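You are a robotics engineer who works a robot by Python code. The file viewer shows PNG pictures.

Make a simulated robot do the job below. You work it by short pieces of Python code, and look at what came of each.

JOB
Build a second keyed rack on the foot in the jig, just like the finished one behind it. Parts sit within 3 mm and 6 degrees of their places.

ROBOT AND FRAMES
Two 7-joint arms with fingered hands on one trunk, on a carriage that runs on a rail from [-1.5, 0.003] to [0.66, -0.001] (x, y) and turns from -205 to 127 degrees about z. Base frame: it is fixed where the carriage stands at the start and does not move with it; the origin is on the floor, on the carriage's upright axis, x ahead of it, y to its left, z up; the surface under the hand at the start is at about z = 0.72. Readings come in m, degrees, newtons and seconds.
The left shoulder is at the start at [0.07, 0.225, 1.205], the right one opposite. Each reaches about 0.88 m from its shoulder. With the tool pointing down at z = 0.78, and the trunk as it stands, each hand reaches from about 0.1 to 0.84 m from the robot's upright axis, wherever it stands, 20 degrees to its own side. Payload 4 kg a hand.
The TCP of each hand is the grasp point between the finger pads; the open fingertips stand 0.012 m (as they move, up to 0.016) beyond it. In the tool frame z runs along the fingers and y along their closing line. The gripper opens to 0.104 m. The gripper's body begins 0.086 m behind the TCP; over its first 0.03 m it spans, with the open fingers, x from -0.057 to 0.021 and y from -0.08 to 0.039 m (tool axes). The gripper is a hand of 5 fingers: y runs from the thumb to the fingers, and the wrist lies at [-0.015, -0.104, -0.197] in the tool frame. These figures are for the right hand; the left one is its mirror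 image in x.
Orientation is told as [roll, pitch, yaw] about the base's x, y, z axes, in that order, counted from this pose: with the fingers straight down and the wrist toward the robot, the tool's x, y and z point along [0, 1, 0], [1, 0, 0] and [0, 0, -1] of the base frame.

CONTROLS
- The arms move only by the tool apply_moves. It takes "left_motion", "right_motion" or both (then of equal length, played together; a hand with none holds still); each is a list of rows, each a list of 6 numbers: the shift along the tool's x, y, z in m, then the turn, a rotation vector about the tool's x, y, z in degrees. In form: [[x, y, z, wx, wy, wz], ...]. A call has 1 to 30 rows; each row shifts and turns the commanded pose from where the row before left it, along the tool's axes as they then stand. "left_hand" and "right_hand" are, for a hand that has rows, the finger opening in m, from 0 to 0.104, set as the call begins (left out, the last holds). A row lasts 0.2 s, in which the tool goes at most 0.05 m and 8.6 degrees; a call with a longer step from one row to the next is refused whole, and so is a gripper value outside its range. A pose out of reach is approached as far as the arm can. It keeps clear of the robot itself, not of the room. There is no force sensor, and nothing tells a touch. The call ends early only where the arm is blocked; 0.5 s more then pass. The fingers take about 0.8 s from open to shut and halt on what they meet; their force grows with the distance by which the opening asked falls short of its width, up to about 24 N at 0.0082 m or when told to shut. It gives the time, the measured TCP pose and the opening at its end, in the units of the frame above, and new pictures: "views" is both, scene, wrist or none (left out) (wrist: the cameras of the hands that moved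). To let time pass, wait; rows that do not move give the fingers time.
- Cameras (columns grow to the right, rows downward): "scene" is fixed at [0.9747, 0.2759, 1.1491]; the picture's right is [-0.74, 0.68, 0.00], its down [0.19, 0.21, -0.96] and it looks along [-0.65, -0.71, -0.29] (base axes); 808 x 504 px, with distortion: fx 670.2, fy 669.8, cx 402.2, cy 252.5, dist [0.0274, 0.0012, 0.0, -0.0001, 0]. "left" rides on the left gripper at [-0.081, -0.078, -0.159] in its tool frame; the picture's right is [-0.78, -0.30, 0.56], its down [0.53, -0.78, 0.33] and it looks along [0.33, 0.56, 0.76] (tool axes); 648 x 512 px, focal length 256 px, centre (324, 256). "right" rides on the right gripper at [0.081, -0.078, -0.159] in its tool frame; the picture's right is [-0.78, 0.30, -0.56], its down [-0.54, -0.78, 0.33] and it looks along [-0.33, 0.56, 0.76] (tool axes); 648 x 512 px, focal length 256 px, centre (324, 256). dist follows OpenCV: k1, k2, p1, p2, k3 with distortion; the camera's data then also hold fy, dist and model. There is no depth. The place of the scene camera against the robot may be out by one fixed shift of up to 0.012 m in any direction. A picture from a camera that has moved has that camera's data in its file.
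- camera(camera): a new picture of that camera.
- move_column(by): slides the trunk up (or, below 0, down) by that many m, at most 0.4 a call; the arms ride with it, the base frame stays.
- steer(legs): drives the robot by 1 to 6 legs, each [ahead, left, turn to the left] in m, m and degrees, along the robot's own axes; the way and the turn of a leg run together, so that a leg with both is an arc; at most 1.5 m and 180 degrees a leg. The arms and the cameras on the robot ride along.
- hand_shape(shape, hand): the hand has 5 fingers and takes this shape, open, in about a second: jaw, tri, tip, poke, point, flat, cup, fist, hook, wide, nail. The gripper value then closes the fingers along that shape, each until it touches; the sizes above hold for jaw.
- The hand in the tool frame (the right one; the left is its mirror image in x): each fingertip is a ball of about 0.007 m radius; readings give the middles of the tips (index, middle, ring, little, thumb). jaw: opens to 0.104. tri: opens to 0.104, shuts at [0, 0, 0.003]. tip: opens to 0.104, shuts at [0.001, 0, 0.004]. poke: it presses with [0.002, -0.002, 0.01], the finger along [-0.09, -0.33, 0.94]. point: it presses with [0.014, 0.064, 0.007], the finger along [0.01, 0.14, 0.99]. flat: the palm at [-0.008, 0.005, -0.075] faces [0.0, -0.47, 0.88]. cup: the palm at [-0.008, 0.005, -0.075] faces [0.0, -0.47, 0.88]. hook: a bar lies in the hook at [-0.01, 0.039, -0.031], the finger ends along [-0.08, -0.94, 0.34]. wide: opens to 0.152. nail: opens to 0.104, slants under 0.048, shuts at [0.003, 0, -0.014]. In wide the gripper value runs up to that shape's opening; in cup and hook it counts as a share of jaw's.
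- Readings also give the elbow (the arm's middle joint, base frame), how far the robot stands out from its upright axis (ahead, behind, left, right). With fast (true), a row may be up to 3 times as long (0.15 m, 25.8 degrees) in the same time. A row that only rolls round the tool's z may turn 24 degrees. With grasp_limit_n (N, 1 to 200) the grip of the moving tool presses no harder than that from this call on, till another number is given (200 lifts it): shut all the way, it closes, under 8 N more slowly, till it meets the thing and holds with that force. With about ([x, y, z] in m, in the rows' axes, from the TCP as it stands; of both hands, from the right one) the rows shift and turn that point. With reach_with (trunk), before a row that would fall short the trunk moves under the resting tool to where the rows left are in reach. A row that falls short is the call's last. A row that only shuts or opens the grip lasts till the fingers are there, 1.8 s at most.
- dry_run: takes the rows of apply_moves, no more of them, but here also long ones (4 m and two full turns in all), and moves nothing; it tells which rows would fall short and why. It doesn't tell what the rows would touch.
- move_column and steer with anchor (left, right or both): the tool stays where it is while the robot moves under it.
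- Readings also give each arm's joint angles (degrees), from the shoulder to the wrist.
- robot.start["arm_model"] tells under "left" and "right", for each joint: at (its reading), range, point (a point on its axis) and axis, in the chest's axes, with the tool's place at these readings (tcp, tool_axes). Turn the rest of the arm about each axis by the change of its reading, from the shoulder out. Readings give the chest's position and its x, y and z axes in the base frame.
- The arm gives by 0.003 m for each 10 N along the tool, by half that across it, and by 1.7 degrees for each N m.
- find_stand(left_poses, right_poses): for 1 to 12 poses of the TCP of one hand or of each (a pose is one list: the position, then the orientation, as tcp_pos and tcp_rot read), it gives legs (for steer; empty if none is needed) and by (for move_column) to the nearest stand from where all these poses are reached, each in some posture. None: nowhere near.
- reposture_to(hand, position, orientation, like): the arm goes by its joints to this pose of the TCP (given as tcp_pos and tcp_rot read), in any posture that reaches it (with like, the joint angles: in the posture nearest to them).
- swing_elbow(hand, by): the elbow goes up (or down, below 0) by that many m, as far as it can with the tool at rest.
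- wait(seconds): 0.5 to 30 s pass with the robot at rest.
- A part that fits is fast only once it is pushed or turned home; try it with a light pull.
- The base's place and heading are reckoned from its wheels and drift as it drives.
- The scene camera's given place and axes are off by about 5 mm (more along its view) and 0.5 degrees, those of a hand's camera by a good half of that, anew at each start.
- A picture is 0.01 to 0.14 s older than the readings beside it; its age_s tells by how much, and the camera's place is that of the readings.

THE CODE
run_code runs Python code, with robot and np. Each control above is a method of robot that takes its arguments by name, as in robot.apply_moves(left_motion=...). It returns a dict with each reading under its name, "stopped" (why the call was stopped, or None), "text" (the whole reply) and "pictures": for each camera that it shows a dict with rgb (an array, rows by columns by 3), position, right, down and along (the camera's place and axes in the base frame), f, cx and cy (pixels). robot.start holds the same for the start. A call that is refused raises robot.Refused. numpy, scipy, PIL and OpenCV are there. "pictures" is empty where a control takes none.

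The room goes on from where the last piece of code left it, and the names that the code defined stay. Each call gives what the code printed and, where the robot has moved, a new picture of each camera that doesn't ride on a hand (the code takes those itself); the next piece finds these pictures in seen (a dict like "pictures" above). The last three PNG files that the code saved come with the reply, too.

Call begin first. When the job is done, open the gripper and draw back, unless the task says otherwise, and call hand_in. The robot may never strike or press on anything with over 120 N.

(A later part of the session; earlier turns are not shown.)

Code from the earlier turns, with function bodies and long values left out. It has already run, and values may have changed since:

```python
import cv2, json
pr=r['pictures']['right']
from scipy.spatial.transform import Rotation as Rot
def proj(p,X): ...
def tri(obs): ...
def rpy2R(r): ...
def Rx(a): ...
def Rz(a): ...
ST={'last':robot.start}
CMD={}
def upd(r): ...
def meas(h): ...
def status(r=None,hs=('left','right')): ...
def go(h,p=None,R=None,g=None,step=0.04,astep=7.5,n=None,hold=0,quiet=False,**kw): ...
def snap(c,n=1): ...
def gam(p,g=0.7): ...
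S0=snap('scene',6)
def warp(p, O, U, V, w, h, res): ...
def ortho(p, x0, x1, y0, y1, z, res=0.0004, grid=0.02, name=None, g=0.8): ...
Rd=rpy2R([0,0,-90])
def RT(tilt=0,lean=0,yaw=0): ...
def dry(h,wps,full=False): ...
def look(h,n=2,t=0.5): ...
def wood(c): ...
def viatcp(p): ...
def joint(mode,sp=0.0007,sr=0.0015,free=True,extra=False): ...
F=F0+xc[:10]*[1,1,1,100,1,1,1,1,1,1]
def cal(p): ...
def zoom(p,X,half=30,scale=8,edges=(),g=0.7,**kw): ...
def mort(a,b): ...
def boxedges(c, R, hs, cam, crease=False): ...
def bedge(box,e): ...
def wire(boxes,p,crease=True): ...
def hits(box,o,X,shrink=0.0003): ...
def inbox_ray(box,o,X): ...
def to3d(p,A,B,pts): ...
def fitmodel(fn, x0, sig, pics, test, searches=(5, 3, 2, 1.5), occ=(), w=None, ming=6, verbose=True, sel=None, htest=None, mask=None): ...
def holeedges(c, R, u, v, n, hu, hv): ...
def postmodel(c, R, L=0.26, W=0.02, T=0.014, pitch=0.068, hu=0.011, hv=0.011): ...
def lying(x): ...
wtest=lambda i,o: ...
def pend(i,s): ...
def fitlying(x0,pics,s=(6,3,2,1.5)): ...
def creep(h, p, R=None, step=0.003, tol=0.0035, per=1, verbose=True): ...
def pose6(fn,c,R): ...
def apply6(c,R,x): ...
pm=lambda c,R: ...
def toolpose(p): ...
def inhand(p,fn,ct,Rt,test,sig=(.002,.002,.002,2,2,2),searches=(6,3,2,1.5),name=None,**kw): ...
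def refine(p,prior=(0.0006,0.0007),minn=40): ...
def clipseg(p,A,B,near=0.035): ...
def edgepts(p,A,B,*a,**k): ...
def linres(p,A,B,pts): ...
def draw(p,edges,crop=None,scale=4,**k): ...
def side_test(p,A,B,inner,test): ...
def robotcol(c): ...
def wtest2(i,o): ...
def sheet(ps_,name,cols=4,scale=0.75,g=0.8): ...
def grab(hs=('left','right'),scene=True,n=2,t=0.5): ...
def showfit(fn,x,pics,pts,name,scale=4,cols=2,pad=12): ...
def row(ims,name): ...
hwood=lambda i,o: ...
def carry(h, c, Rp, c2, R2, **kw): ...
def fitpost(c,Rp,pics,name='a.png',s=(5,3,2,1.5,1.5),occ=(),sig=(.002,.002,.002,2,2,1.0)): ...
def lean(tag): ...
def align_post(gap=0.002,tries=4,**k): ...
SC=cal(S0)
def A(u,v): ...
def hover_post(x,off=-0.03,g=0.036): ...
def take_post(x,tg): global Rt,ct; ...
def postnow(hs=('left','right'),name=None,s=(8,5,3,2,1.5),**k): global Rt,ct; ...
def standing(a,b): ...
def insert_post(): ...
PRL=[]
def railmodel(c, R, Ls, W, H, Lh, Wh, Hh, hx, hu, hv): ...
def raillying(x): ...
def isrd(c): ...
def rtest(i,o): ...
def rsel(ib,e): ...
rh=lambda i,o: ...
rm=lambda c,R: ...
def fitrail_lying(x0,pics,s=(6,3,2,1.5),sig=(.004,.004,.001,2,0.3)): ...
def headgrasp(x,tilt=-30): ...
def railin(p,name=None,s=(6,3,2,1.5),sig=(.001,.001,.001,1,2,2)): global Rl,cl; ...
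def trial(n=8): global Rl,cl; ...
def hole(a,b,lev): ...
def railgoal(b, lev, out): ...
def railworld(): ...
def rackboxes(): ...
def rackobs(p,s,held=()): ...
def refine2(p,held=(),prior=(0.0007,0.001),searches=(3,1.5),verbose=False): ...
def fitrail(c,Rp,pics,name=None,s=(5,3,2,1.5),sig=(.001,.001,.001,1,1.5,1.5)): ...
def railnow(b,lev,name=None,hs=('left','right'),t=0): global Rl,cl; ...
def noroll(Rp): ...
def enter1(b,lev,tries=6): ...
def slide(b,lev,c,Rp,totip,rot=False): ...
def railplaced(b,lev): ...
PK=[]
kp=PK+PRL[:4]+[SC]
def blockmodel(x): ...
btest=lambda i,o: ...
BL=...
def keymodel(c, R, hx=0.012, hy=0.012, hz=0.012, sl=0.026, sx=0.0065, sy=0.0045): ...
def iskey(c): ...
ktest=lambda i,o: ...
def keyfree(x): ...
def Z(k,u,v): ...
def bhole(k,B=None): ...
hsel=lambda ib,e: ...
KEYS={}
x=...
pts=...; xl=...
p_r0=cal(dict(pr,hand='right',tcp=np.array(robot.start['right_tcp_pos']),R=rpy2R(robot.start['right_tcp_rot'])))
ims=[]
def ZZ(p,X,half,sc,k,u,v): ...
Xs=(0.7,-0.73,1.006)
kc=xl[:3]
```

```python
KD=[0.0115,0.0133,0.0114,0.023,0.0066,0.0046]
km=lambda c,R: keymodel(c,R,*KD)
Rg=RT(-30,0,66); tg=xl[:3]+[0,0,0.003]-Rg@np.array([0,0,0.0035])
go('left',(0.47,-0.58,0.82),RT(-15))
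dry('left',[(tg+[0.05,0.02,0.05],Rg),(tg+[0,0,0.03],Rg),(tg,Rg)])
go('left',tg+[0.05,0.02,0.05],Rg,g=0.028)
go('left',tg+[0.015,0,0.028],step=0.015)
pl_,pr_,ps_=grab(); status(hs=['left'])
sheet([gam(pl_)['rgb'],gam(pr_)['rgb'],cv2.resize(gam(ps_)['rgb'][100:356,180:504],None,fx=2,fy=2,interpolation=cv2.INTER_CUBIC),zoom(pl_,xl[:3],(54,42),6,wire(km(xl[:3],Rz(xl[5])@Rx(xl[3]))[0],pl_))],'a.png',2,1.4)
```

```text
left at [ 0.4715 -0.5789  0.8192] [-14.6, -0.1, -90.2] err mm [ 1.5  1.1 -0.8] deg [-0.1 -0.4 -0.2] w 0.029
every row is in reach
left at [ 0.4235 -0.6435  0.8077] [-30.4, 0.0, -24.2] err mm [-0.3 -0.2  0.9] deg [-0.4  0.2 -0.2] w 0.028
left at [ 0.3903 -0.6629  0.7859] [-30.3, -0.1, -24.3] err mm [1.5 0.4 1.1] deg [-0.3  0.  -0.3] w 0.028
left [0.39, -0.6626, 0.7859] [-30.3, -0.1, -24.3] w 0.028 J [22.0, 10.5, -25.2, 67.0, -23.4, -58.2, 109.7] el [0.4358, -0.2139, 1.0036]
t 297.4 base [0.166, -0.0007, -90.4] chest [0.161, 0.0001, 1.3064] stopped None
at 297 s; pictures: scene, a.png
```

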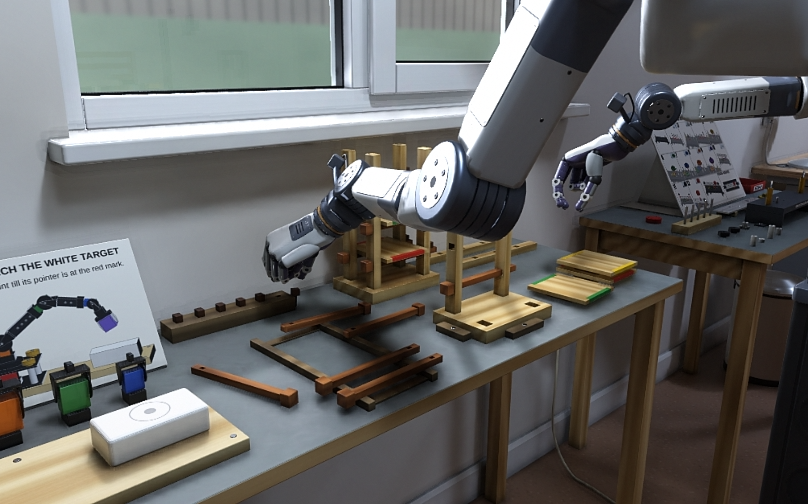

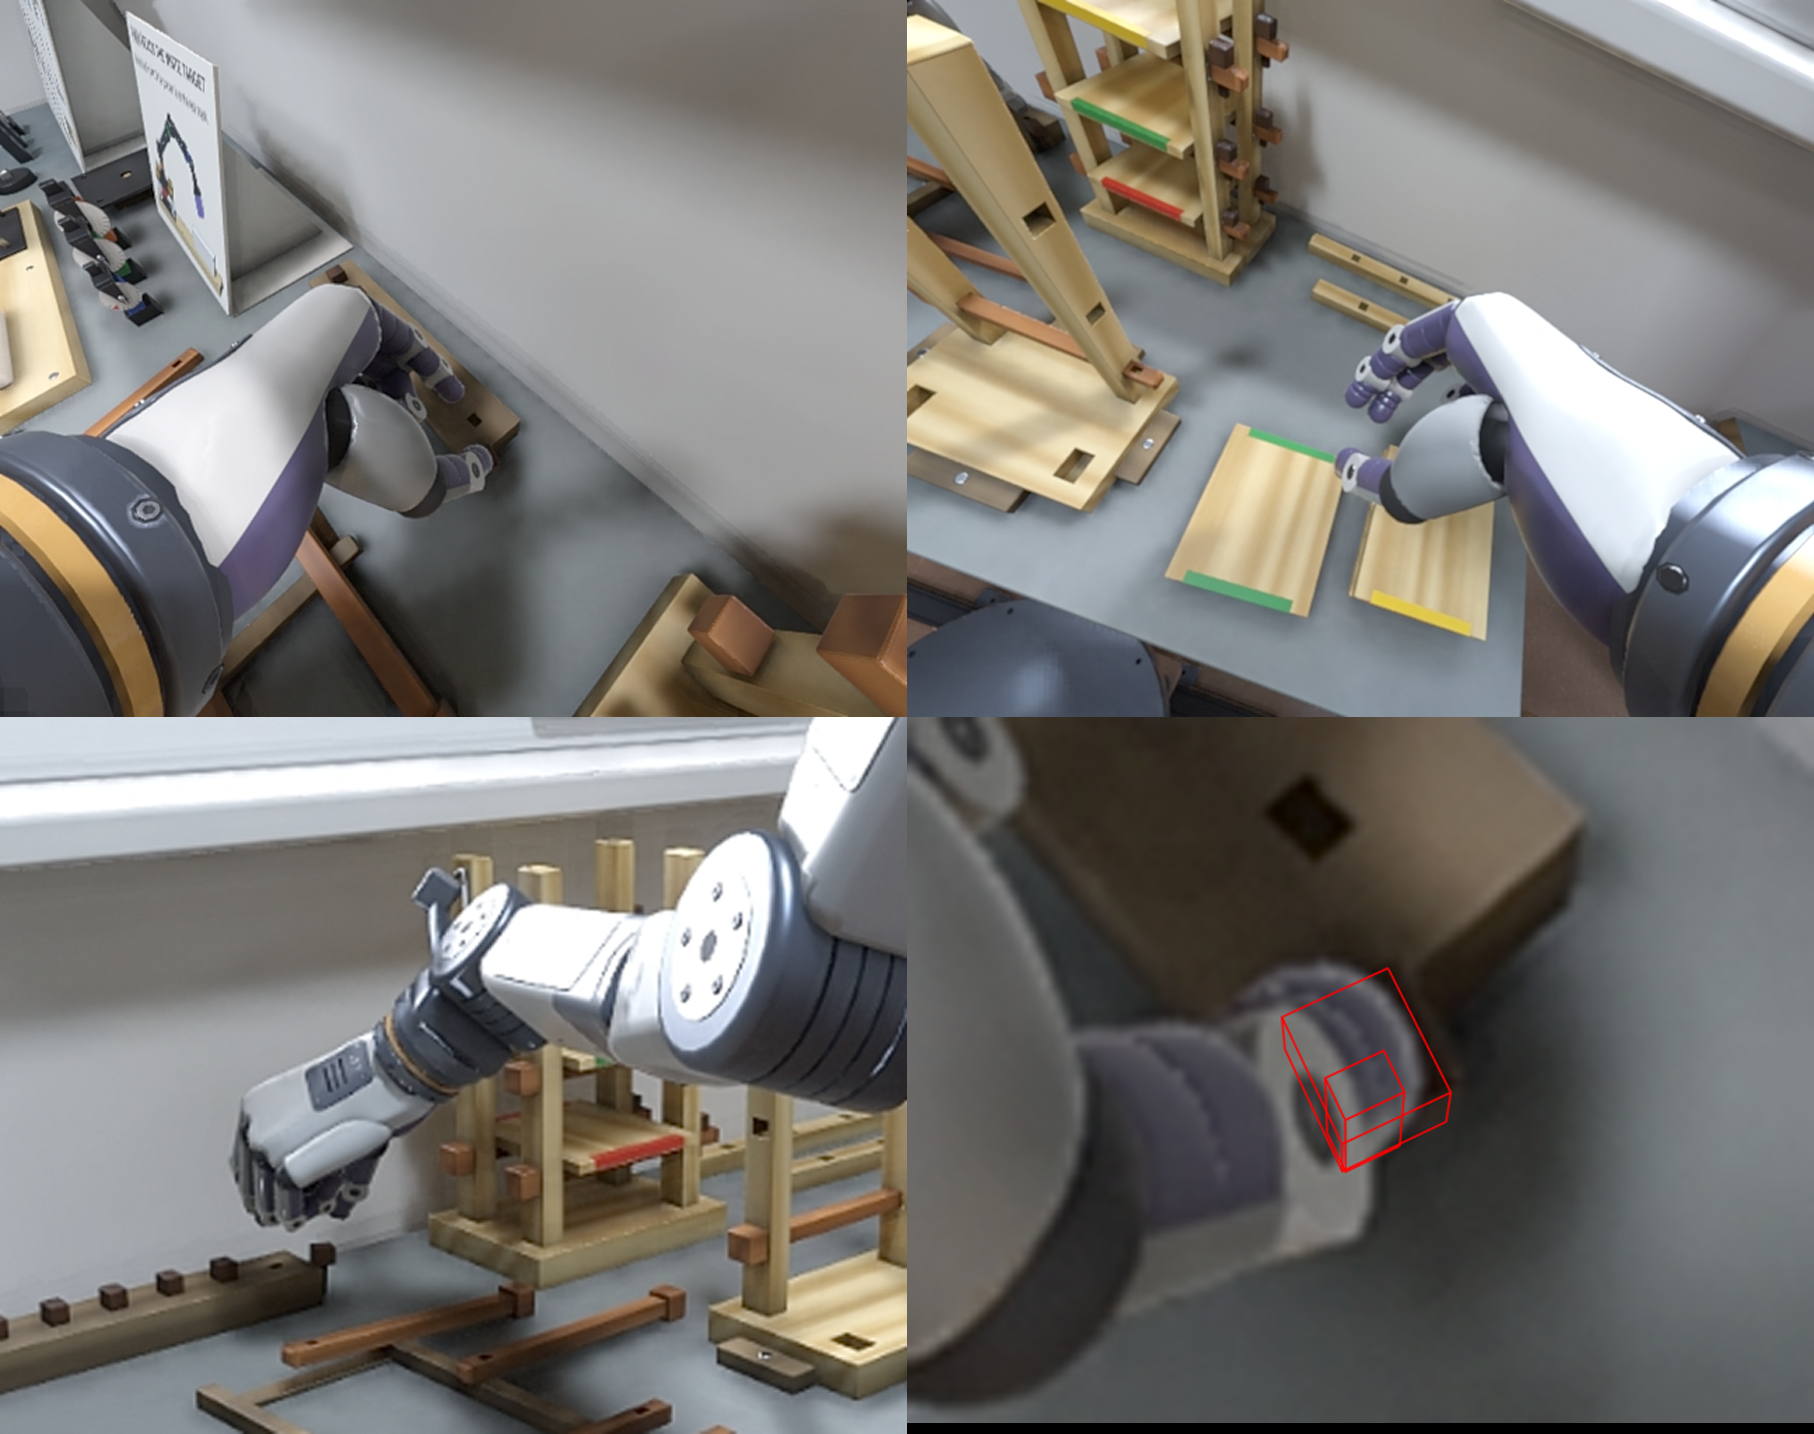

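```python
go('left',tg+[0,0,0.02],step=0.008)
ok=creep('left',tg+[0,0,0.006],step=0.005)
def fitkey(c,R,pics,sig=(.0015,.0015,.001,2,2,3),s=(3,2,1.5),occ=(),name=None,sel=None,test=None,verbose=False):
    f=pose6(km,c,R)
    x,pts=fitmodel(f,np.zeros(6),sig,pics,test or ktest,searches=s,ming=2.5,occ=occ,sel=sel,verbose=verbose)
    c,R=apply6(c,R,x)
    if name: row([zoom(p,c-[0,0,0.008],26,9,wire(km(c,R)[0],p),g=0.5,pts=q) for p,q in zip(pics,pts)],name)
    return c,R,[len(q) for q in pts]
pl_=cal(look('left',3)); ps_=cal(snap('scene',3))
Rk=Rz(xl[5])@Rx(xl[3])
c,R,n=fitkey(xl[:3],Rk,[pl_],sig=(.0015,.0015,.0003,0.5,0.5,2),occ=blockmodel(BL)[0]); t,Rt_=toolpose(pl_); print(n,c,'in tool',Rt_.T@(c-t), ST['last']['left_fingertips'])
row([zoom(pl_,c,40,9,wire(km(c,R)[0],pl_),g=0.5),zoom(ps_,c,40,9,g=0.6)],'a.png')
```

```text
left at [ 0.3746 -0.6619  0.777 ] [-30.3, 0.0, -24.3] err mm [0.8 1.4 0.2] deg [-0.3  0.1 -0.3] w 0.028
creep ok cmd [ 0.3738 -0.6633  0.7628] meas [ 0.3744 -0.6617  0.7629] [-30.3, -0.1, -24.3] lag mm [-1.   0.9  0.1]
[4] [ 0.373  -0.6657  0.7508] in tool [0.0019 0.0002 0.0123] [[-0.0003, 0.0207, 0.0037], [0.0086, -0.0041, -0.0463], [0.0259, -0.0063, -0.0555], [0.0357, -0.0081, -0.0615], [-0.0001, -0.0218, 0.0028]]
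at 300 s; pictures: scene, a.png
```

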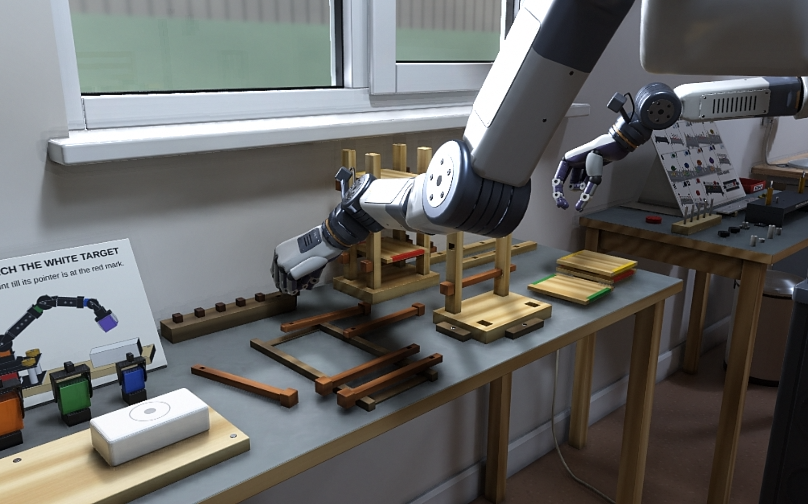

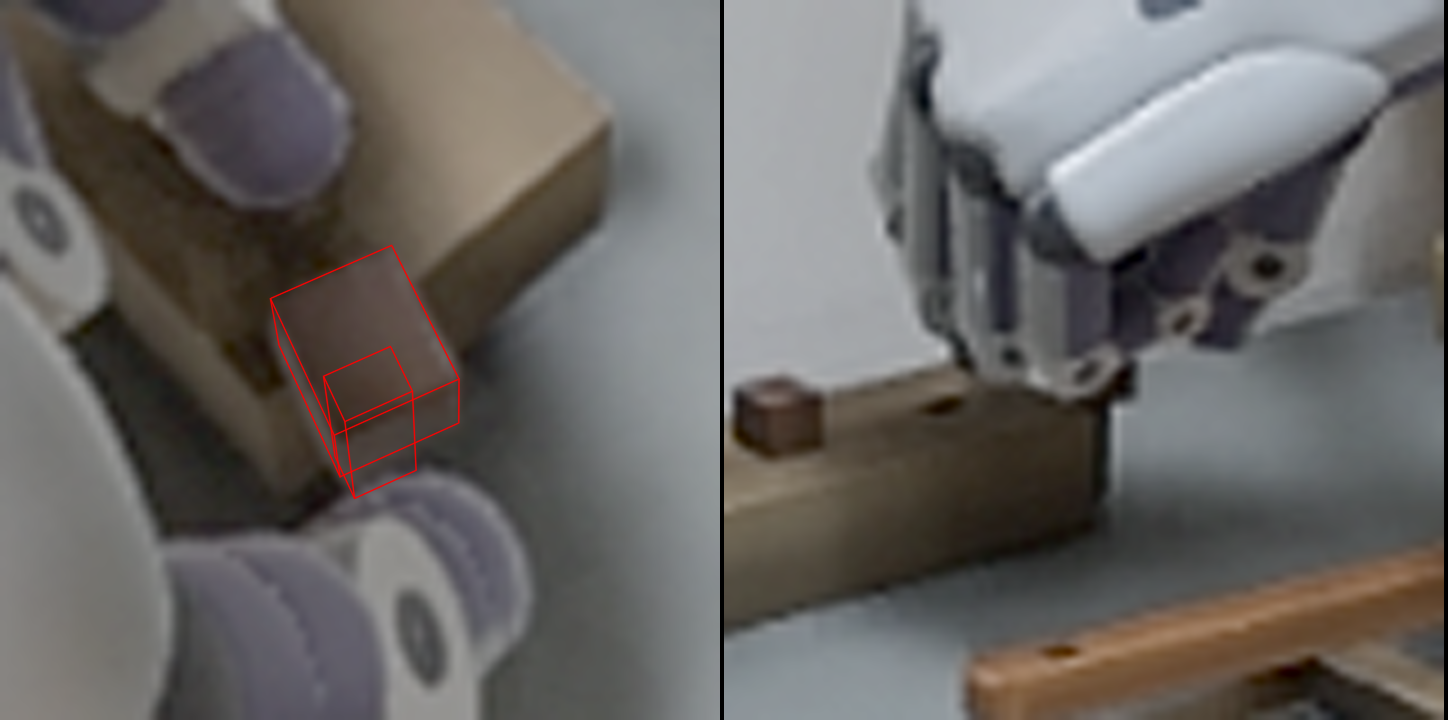

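```python
tg2=tg-0.0013*np.array([0.41,0.91,0])
ok=creep('left',tg2,step=0.003,tol=0.002)
r=go('left',g=0.0,hold=6,grasp_limit_n=6); print(r['left_fingertips'])
pa=cal(look('left',2))
go('left',tg2+[0,0,0.004],step=0.004,quiet=True)
go('left',tg2+[-0.002,0,0.036],step=0.008)
pl_=cal(look('left',3)); ps_=cal(snap('scene',3)); print(ST['last']['left_fingertips'])
row([zoom(pa,c,40,7,g=0.5),zoom(pl_,CMD['left'][0],40,7,g=0.5),zoom(ps_,CMD['left'][0],40,7,g=0.6)],'a.png')
```

```text
creep HALT cmd [ 0.3737 -0.6637  0.7608] meas [ 0.3742 -0.661   0.7635] [-30.3, 0.0, -24.3] lag mm [3.2]
left at [ 0.3738 -0.6606  0.7637] [-30.3, 0.0, -24.3] err mm [0.1 3.1 2.9] deg [-0.3  0.1 -0.3] w 0.0001
[[-0.003, 0.0026, 0.0037], [0.0089, -0.0042, -0.0541], [0.0244, -0.0076, -0.0618], [0.0357, -0.0081, -0.0672], [-0.0001, -0.0067, 0.0027]]
left at [ 0.3707 -0.6626  0.7932] [-30.3, -0.1, -24.3] err mm [-0.6  1.9  0.4] deg [-0.3  0.  -0.3] w 0.0001
[[-0.003, 0.0026, 0.0037], [0.0069, -0.0034, -0.0576], [0.0248, -0.0051, -0.0646], [0.0376, -0.0065, -0.0701], [-0.0001, -0.0067, 0.0027]]
at 307 s; pictures: scene, a.png
```

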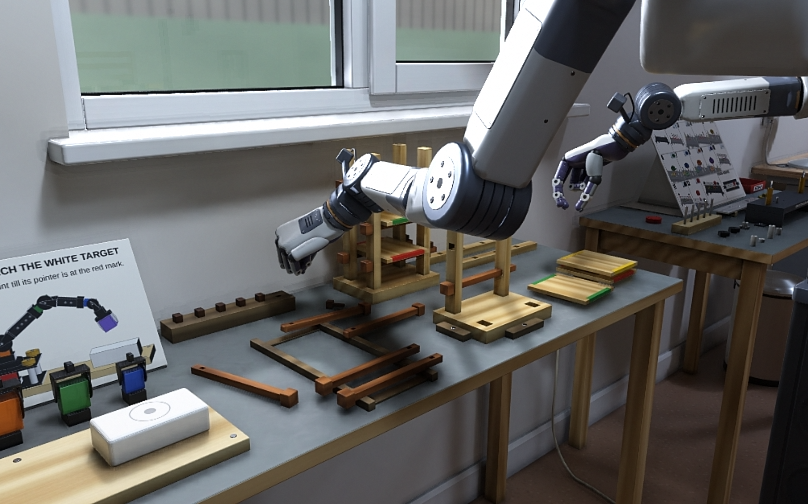

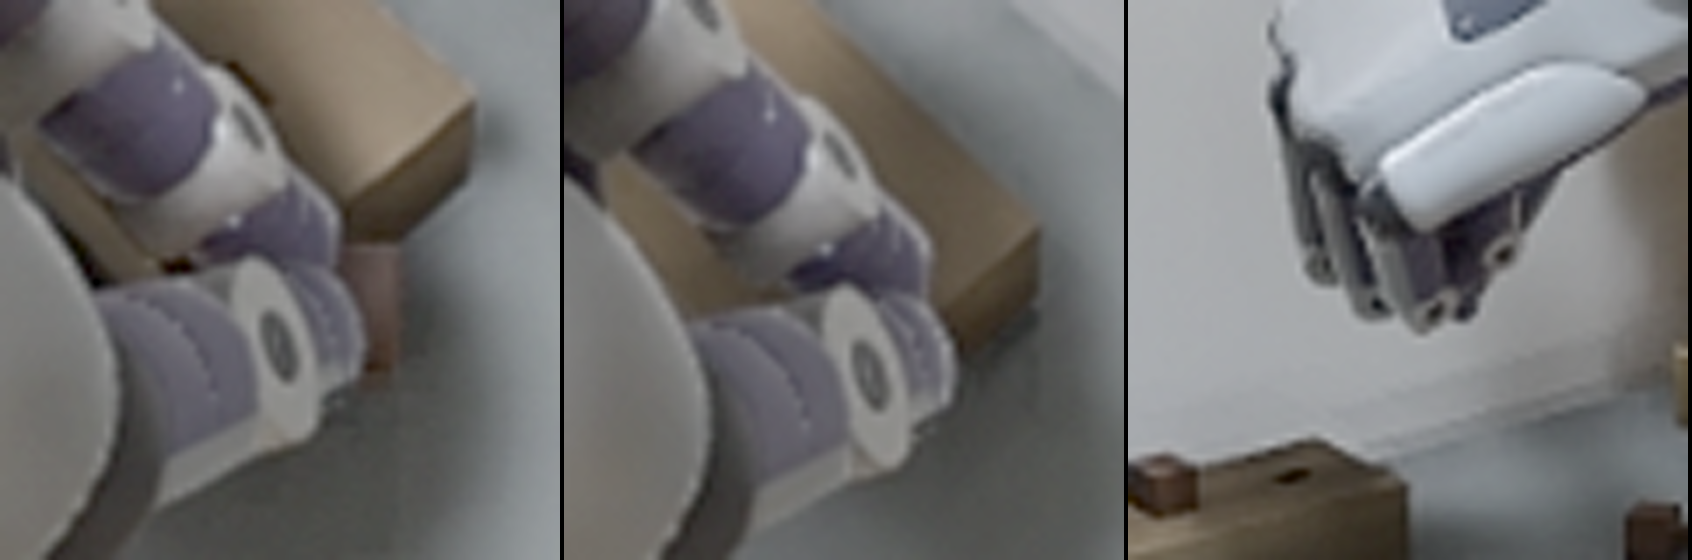

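```python
go('left',(0.43,-0.64,0.81),g=0.03)
go('left',(0.43,-0.62,0.80),RT(-10))
PK2=[cal(look('left',3))]
go('left',(0.41,-0.64,0.79),RT(0))
PK2.append(cal(look('left',3))); ps_=cal(snap('scene',4))
x,pts=fitmodel(blockmodel,BL,[.003,.003,0,1,0,0,0,0,0,0],PK2+[ps_],btest,searches=(4,3,2,1.5),ming=3,htest=lambda i,o:i.sum()>o.sum()+30); print(BL[:4])
a=ortho(PK2[1],0.24,0.44,-0.74,-0.58,0.727,res=0.00025,g=0.6)
row([a,zoom(ps_,(0.33,-0.65,0.727),40,8,g=0.6)],'a.png')
```

```text
left at [ 0.4314 -0.6381  0.8088] [-30.3, 0.0, -24.3] err mm [ 1.4  1.9 -1.2] deg [-0.3  0.1 -0.3] w 0.0252
left at [ 0.43   -0.6169  0.7994] [-10.0, -0.4, -90.2] err mm [ 0.   3.1 -0.6] deg [-0.4  0.  -0.2] w 0.03
left at [ 0.4103 -0.638   0.7893] [0.0, 0.0, -90.0] err mm [ 0.3  2.  -0.7] deg [0. 0. 0.] w 0.03
fit [ 0.4874 -0.6815  0.7457 -1.2508  0.2189  0.0429  0.025  -0.0896  0.0084  0.0061] 
  sd [0.0001 0.0001 0.     0.0757 0.     0.     0.     0.     0.     0.    ] n [66, 50, 64] med 0.16
[ 0.4877 -0.6813  0.7457 -1.5436]
at 315 s; pictures: scene, a.png
```

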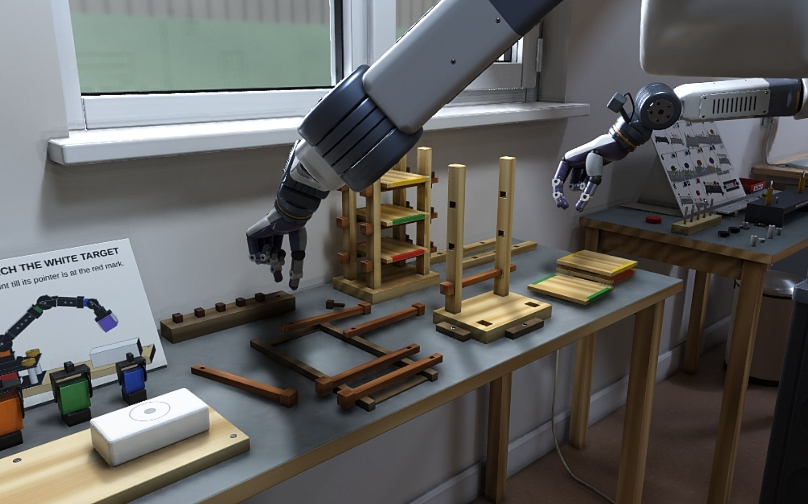

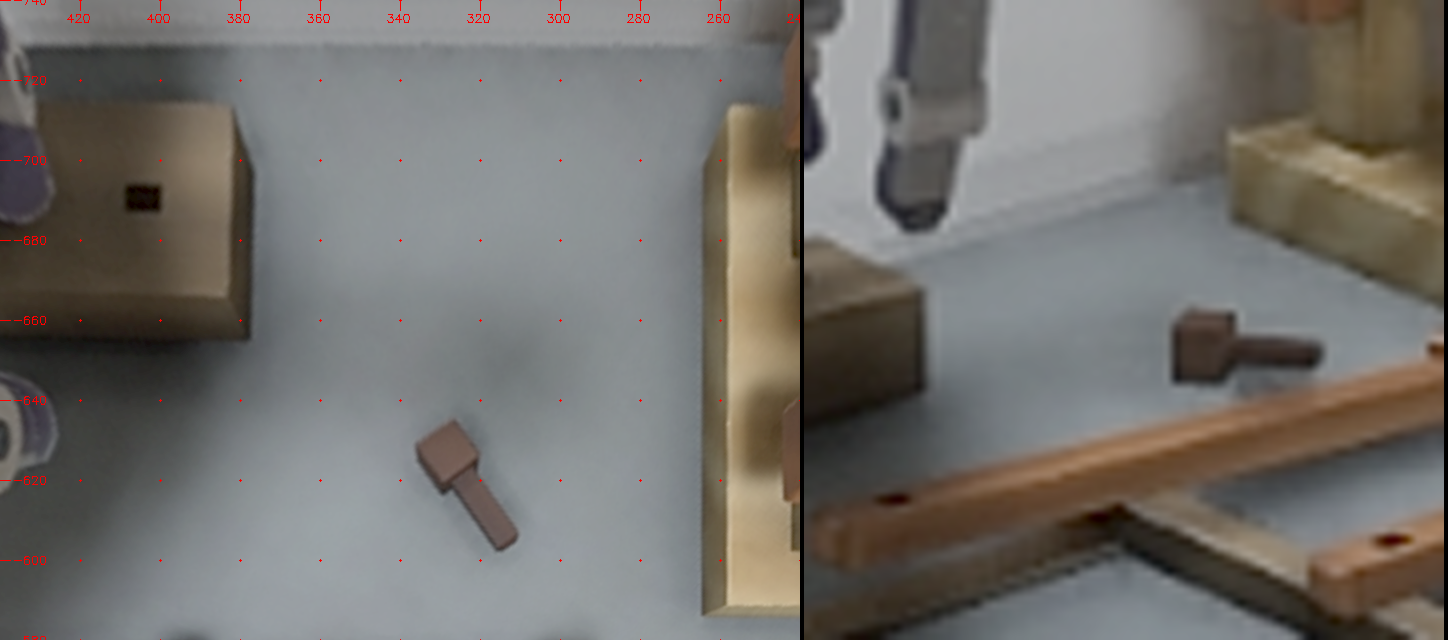

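```python
go('left',(0.50,-0.52,0.88),RT(0))
r=go('left',(0.58,-0.33,0.93),RT(0,0,-33),g=0.028)
def profile(y=0.015):
    s=cal(look('scene',4)); t,R=meas('left'); res=0.0002
    im=warp(s,t+R@np.array([0.09,y,-0.13]),-R[:,0],R[:,2],int(0.15/res),int(0.16/res),res); im=(255*(im/255.)**0.6).astype(np.uint8).copy()
    for xx in range(-60,91,10):
        for zz in range(-130,31,10):
            cv2.circle(im,(int((0.09-xx/1000)/res),int((zz/1000+0.13)/res)),4 if (xx==0 and zz==0) else 2 if (xx%50==0 or zz%50==0) else 1,(255,0,0),-1)
    print(R.T@(t-s['position'])/np.linalg.norm(t-s['position']))
    return im
a=profile()
go('left',None,Rz(-33)@Rx(-17)@Rd); b=profile()
row([a,b],'a.png')
```

```text
left at [ 0.4996 -0.5178  0.8821] [0.0, 0.0, -90.0] err mm [-0.4  2.2  2.1] deg [0. 0. 0.] w 0.03
left at [ 0.5817 -0.3282  0.9284] [-0.2, -0.3, -123.2] err mm [ 1.7  1.8 -1.6] deg [-0.1  0.3 -0.2] w 0.0277
[-0.0159  0.9564  0.2916]
left at [ 0.5806 -0.3283  0.9287] [0.2, -17.2, -123.2] err mm [ 0.6  1.7 -1.3] deg [-0.3 -0.1 -0.1] w 0.0277
[-0.0195  0.8297  0.5579]
at 322 s; pictures: scene, a.png
```

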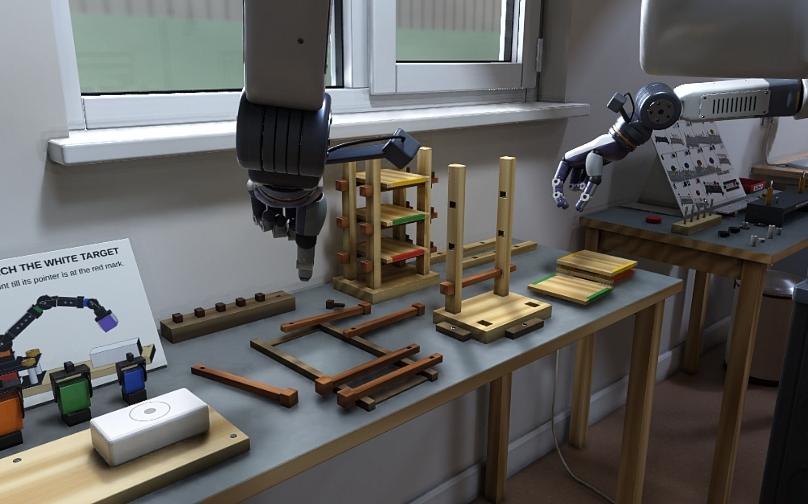

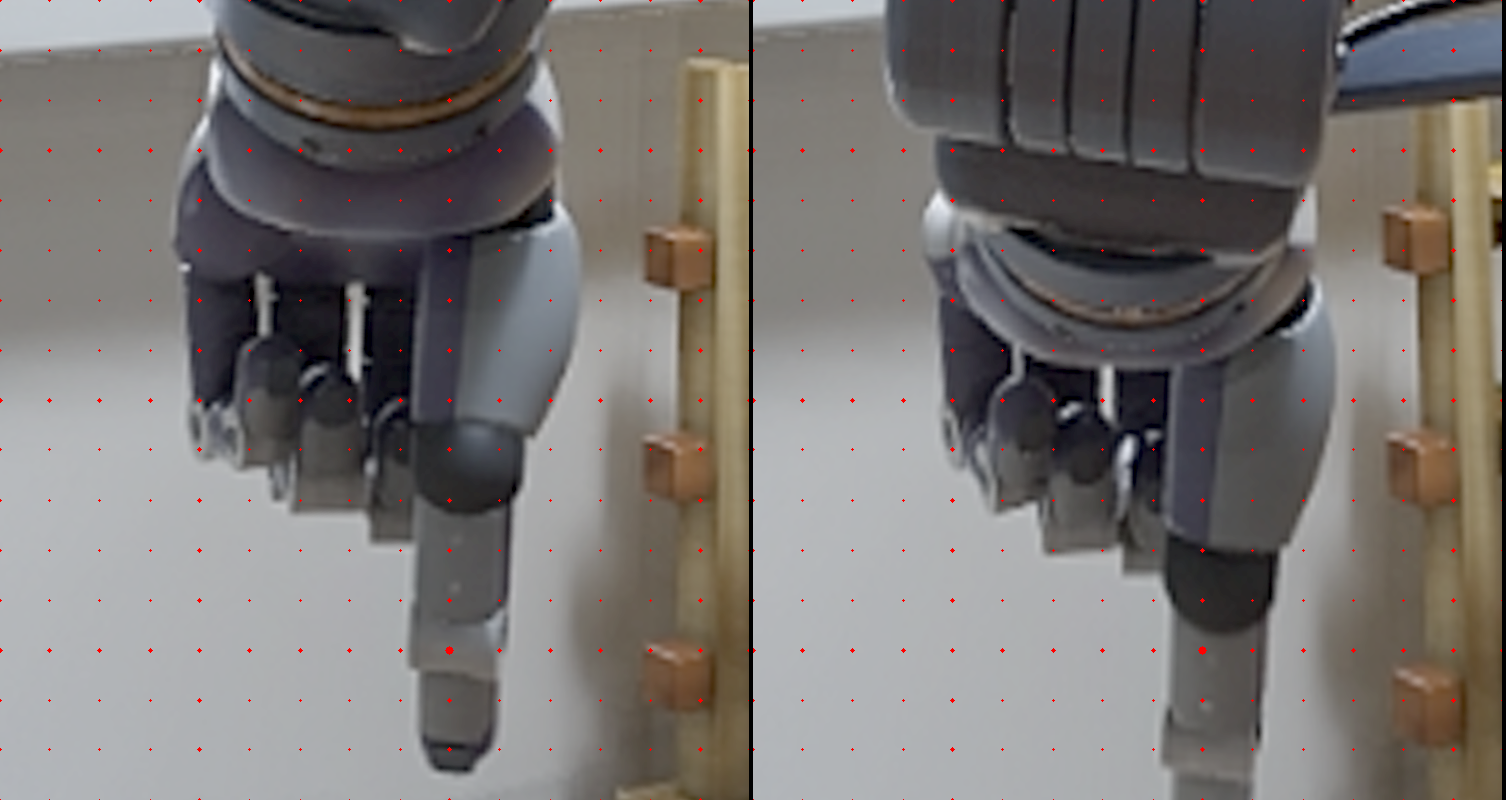

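```python
r=upd(robot.hand_shape(shape='tri',hand='left'))
Rg=RT(0,0,BL[3]); bc=np.array([BL[0],BL[1],0.7365])
go('left',(0.49,-0.58,0.84),Rg,g=0.056)
go('left',bc+[0,0,0.045])
p=cal(look('left',2)); x,pts=fitmodel(blockmodel,BL,[.003,.003,0,1,0,0,0,0,0,0],[p],btest,searches=(4,3,2,1.5),ming=3,htest=lambda i,o:i.sum()>o.sum()+30)
t,R=toolpose(p); print('block centre in tool',R.T@(x[:3]-t), ST['last']['left_fingertips'])
s=cal(snap('scene',4))
dif=np.abs(s['rgb'].astype(int)-S0['rgb'].astype(int)).max(2).clip(0,80)*3
row([zoom(p,x[:3],(100,90),4,wire(blockmodel(x)[0],p),g=0.6),cv2.resize(np.dstack([dif]*3).astype(np.uint8)[135:315,320:450],None,fx=4,fy=4)],'a.png')
```

```text
left at [ 0.4906 -0.5775  0.8399] [-0.3, -0.2, -91.8] err mm [ 0.6  2.5 -0.1] deg [-0.2  0.3 -0.3] w 0.056
left at [ 0.4893 -0.6804  0.7819] [-0.3, -0.1, -91.8] err mm [1.6 0.9 0.4] deg [-0.1  0.3 -0.3] w 0.056
fit [ 0.4887 -0.6819  0.7457 -1.3698  0.2189  0.0429  0.025  -0.0896  0.0084  0.0061] 
  sd [0.0001 0.0001 0.     0.0686 0.     0.     0.     0.     0.     0.    ] n [137] med 0.12
block centre in tool [-0.0009  0.0016  0.0364] [[-0.0088, 0.0352, 0.0046], [0.0088, 0.0353, 0.0041], [0.0247, -0.0079, -0.0561], [0.036, -0.0087, -0.0622], [0.0001, -0.0361, 0.0025]]
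at 330 s; pictures: scene, a.png
```

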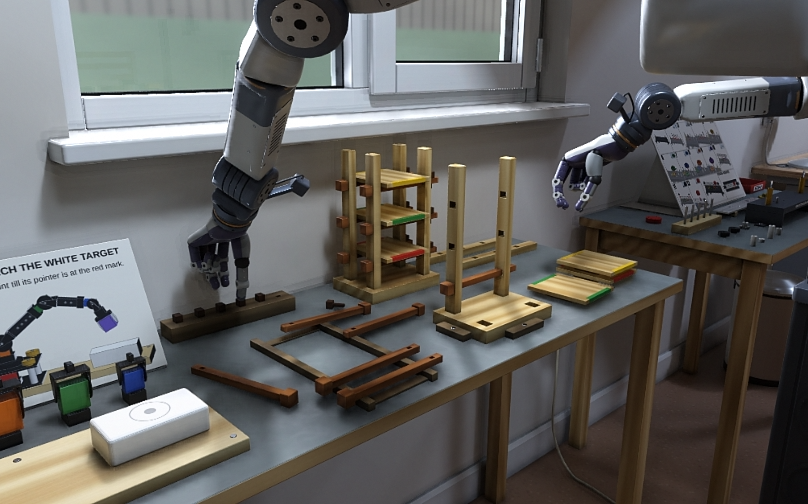

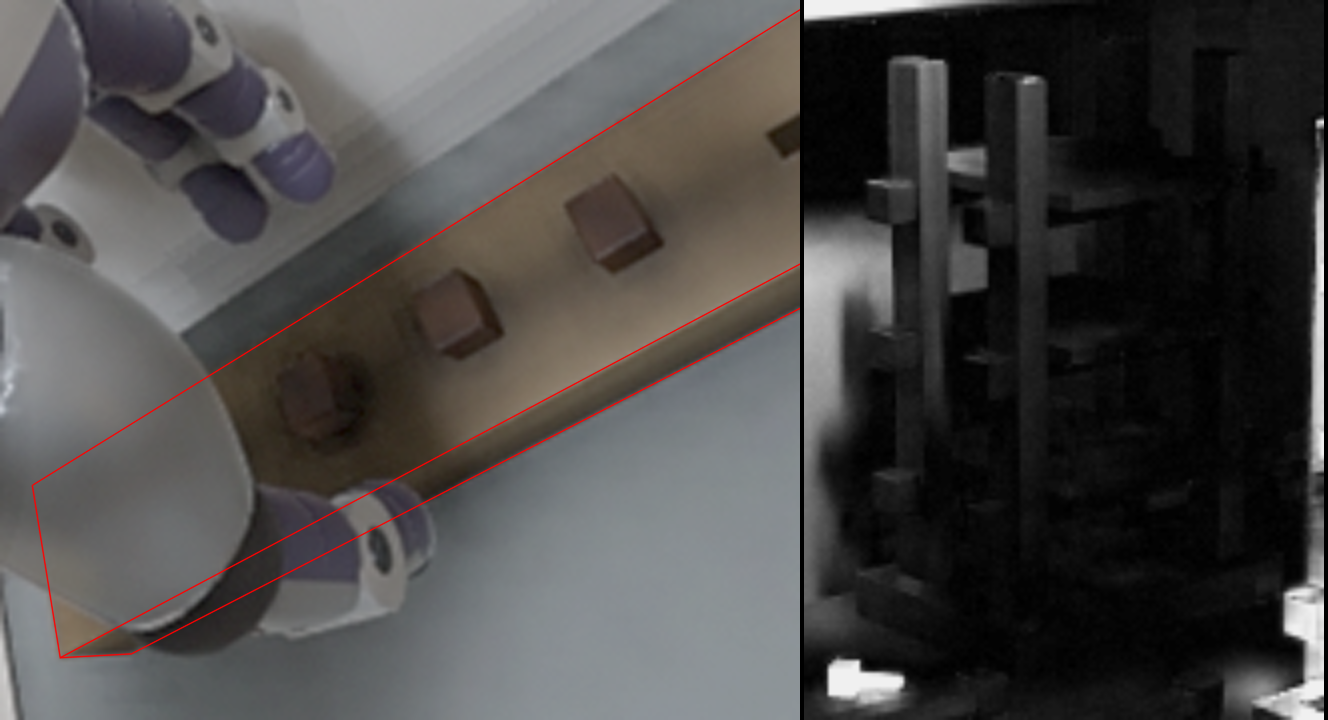

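```python
bc2=bc+[-0.0005,-0.0013,0]
ok=creep('left',bc2,step=0.006,tol=0.004)
if ok:
    r=go('left',g=0.02,hold=4,grasp_limit_n=10); print(r['left_fingertips'])
    s1=cal(look('scene',3))
    ok=creep('left',bc2+[0,0,0.006],step=0.002,tol=0.003)
    s2=cal(look('scene',3))
    for s in (s1,s2): fitmodel(blockmodel,BL,[0,0,.004,0,0,0,0,0,0,0],[s],btest,searches=(4,3,2,1.5),ming=3,htest=lambda i,o:i.sum()>o.sum()+30)
    sheet([zoom(s,BL[:3],(80,35),8,g=0.6) for s in (s1,s2)],'a.png',1,1)
```

```text
creep ok cmd [ 0.4872 -0.6826  0.7365] meas [ 0.4867 -0.6822  0.7364] [-0.3, -0.2, -91.8] lag mm [ 0.   1.3 -1.5 -0.1 -0.2  0.9  0.8 -0.1]
left at [ 0.4865 -0.6822  0.7363] [-0.3, -0.3, -91.8] err mm [-0.7  0.4 -0.2] deg [-0.3  0.3 -0.3] w 0.0381
[[-0.0082, 0.026, 0.0037], [0.0084, 0.026, 0.0044], [0.0253, -0.0057, -0.0655], [0.0373, -0.0062, -0.0702], [0.0, -0.0279, 0.0027]]
creep ok cmd [ 0.4872 -0.6826  0.7425] meas [ 0.4859 -0.6815  0.7428] [-0.3, -0.2, -91.8] lag mm [ 0.7  1.7  0.1 -0.3]
fit [ 0.4877 -0.6813  0.7449 -1.5436  0.2189  0.0429  0.025  -0.0896  0.0084  0.0061] 
  sd [0.     0.     0.0002 0.     0.     0.     0.     0.     0.     0.    ] n [33] med 0.16
fit [ 0.4877 -0.6813  0.7518 -1.5436  0.2189  0.0429  0.025  -0.0896  0.0084  0.0061] 
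  sd [0.     0.     0.0003 0.     0.     0.     0.     0.     0.     0.    ] n [44] med 0.52
at 341 s; pictures: scene, a.png
```

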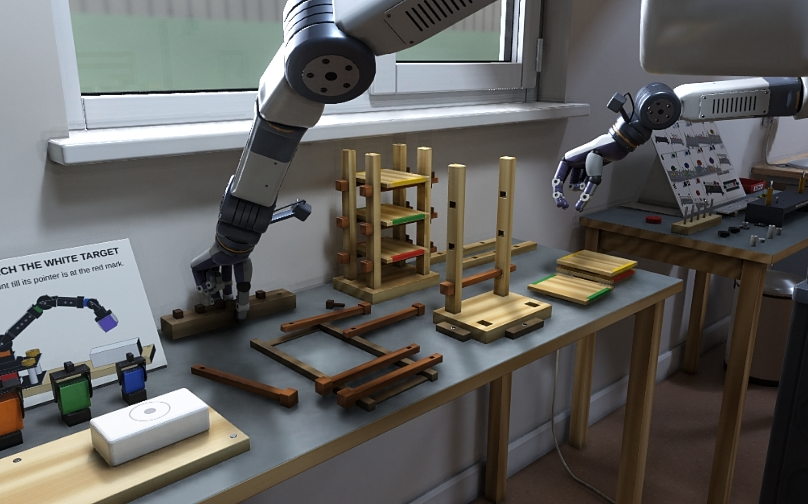

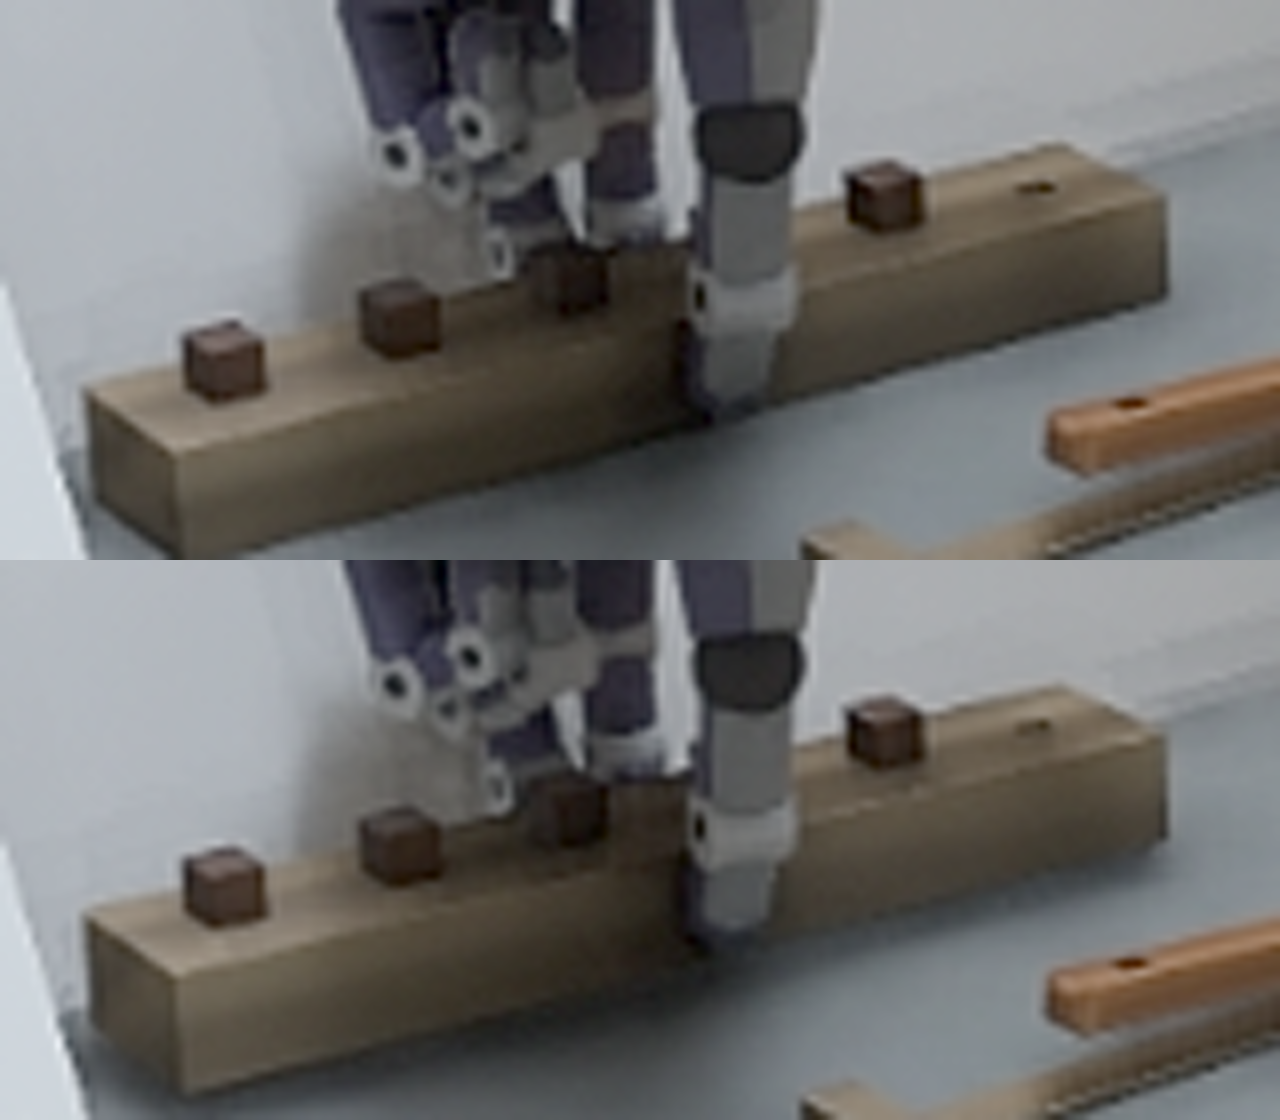

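```python
BL_HOME=BL.copy()
Rq=RT(0,0,F[3])
dry('left',[((0.487,-0.66,0.79),Rq),((0.45,-0.355,0.80),Rq),((0.15,-0.357,0.79),Rq),((0.15,-0.357,0.7585),Rq)])
go('left',(0.487,-0.675,0.79),step=0.015,grasp_limit_n=16)
go('left',(0.45,-0.357,0.80),Rq,step=0.03)
p=cal(look('left',2)); t,R=toolpose(p)
def blk(c,R): return [(c,R,np.array(BL[4:7])/2)],holeedges(c+R@np.array([BL[7],0,BL[6]/2]),R,R[:,0],R[:,1],R[:,2],BL[8]/2,BL[9]/2)
cb,Rb=inhand(p,blk,np.array([0,0,0.0035]),Rd.T,btest,sig=(.002,.001,.001,1,2,2),searches=(8,5,3,2),ming=3,htest=lambda i,o:i.sum()>o.sum()+30,name='a.png')
print(t+R@cb,Rot.from_matrix(R@Rb).as_rotvec(degrees=True))
```

```text
every row is in reach
left at [ 0.4883 -0.6744  0.7907] [-0.3, -0.2, -91.8] err mm [1.3 0.6 0.7] deg [-0.2  0.3 -0.3] w 0.0371
left at [ 0.4525 -0.3554  0.8001] [0.1, -0.1, -90.2] err mm [2.5 1.6 0.1] deg [-0.1 -0.1 -0. ] w 0.0371
fit [0.0009 0.0014 0.0001 1.7146 0.4247 0.1582] 
  sd [0.0001 0.0001 0.0003 0.3606 0.1915 0.0703] n [166] med 0.13
[ 0.4535 -0.3532  0.7956] [ 1.7632  0.4512 -0.1174]
at 345 s; pictures: scene, a.png
```

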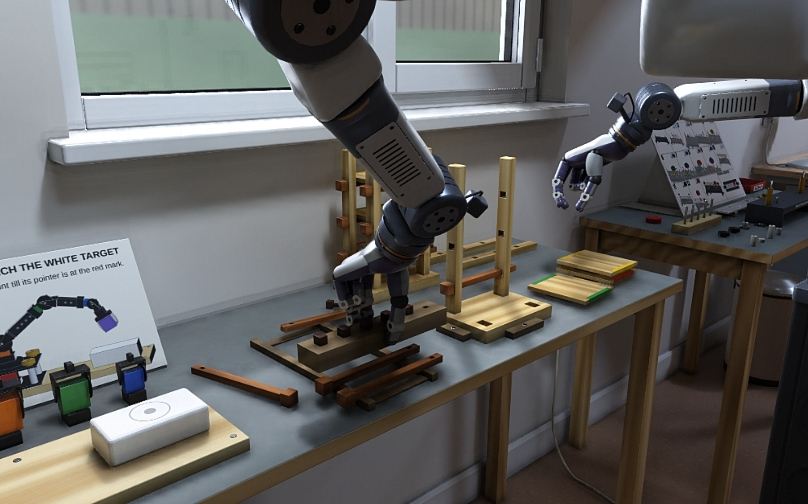

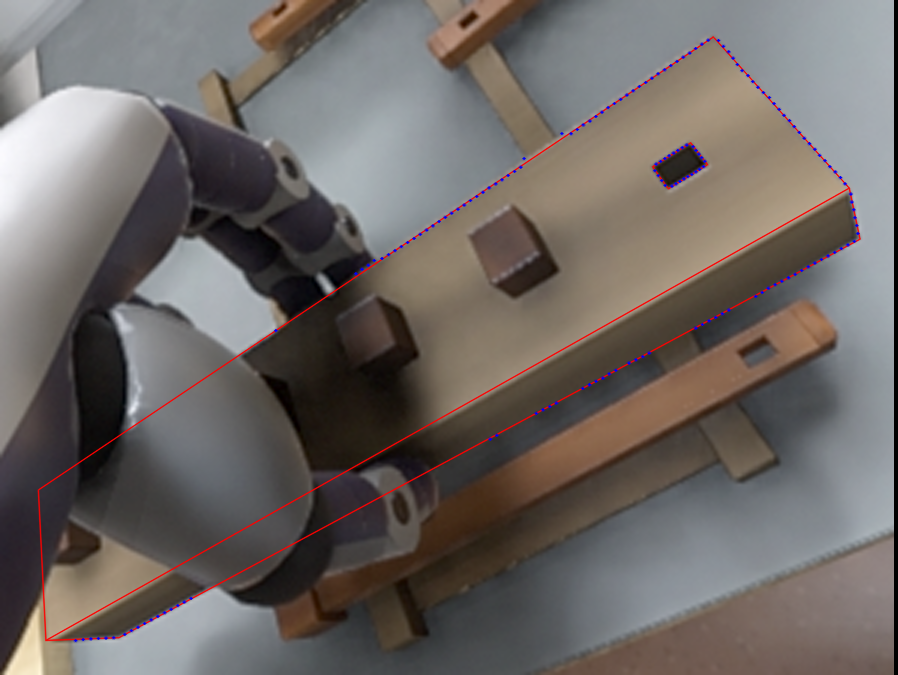

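```python
go('left',(0.155,-0.360,0.79),step=0.03)
ok=creep('left',(0.155,-0.360,0.7585),step=0.004,tol=0.003)
go('left',g=0.054,hold=4)
go('left',(0.155,-0.355,0.81),step=0.015)
go('left',(0.36,-0.40,0.84),RT(-15))
go('right',(0.06,-0.36,0.85),RT(0),g=0.056)
pics=grab()
BL2=BL.copy(); BL2[:4]=[0.157,-0.356,0.7675,0]
BL2,pts=fitmodel(blockmodel,BL2,[.003,.003,.001,1,0,0,0,0,0,0],pics,lambda i,o: i[0]>i[2]+8 and i[1]>i[2]+3 and not robotcol(o) and (o[0]<o[2]+7 or o.sum()>i.sum()+80),searches=(6,3,2,1.5),ming=3,htest=lambda i,o:i.sum()>o.sum()+30)
showfit(blockmodel,BL2,pics,pts,'a.png',3,3)
```

```text
left at [ 0.1553 -0.3562  0.7892] [0.0, 0.1, -90.2] err mm [ 0.3  3.8 -0.8] deg [ 0.1 -0.  -0. ] w 0.0371
creep ok cmd [ 0.155  -0.36    0.7585] meas [ 0.1568 -0.3588  0.7592] [0.0, 0.0, -90.2] lag mm [-0.3 -0.8 -1.8  0.6 -0.6 -0.3 -0.4  0.7]
left at [ 0.1568 -0.3587  0.7593] [0.0, 0.0, -90.2] err mm [1.8 1.3 0.8] deg [ 0.  0. -0.] w 0.0544
left at [ 0.1558 -0.3526  0.8098] [0.0, 0.0, -90.2] err mm [ 0.8  2.4 -0.2] deg [ 0.  0. -0.] w 0.0544
left at [ 0.3612 -0.4005  0.8391] [-15.4, -0.2, -89.9] err mm [ 1.2 -0.5 -0.9] deg [-0.2  0.4  0.1] w 0.0546
right at [ 0.0601 -0.3623  0.8524] [-0.1, -0.1, -89.8] err mm [ 0.1 -2.3  2.4] deg [-0.1  0.1  0.2] w 0.0553
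fit [ 0.1606 -0.3587  0.7642  3.7039  0.2189  0.0429  0.025  -0.0896  0.0084  0.0061] 
  sd [0.0004 0.0002 0.0003 0.1254 0.     0.     0.     0.     0.     0.    ] n [14, 21, 31] med 0.48
at 359 s; pictures: scene, a.png
```

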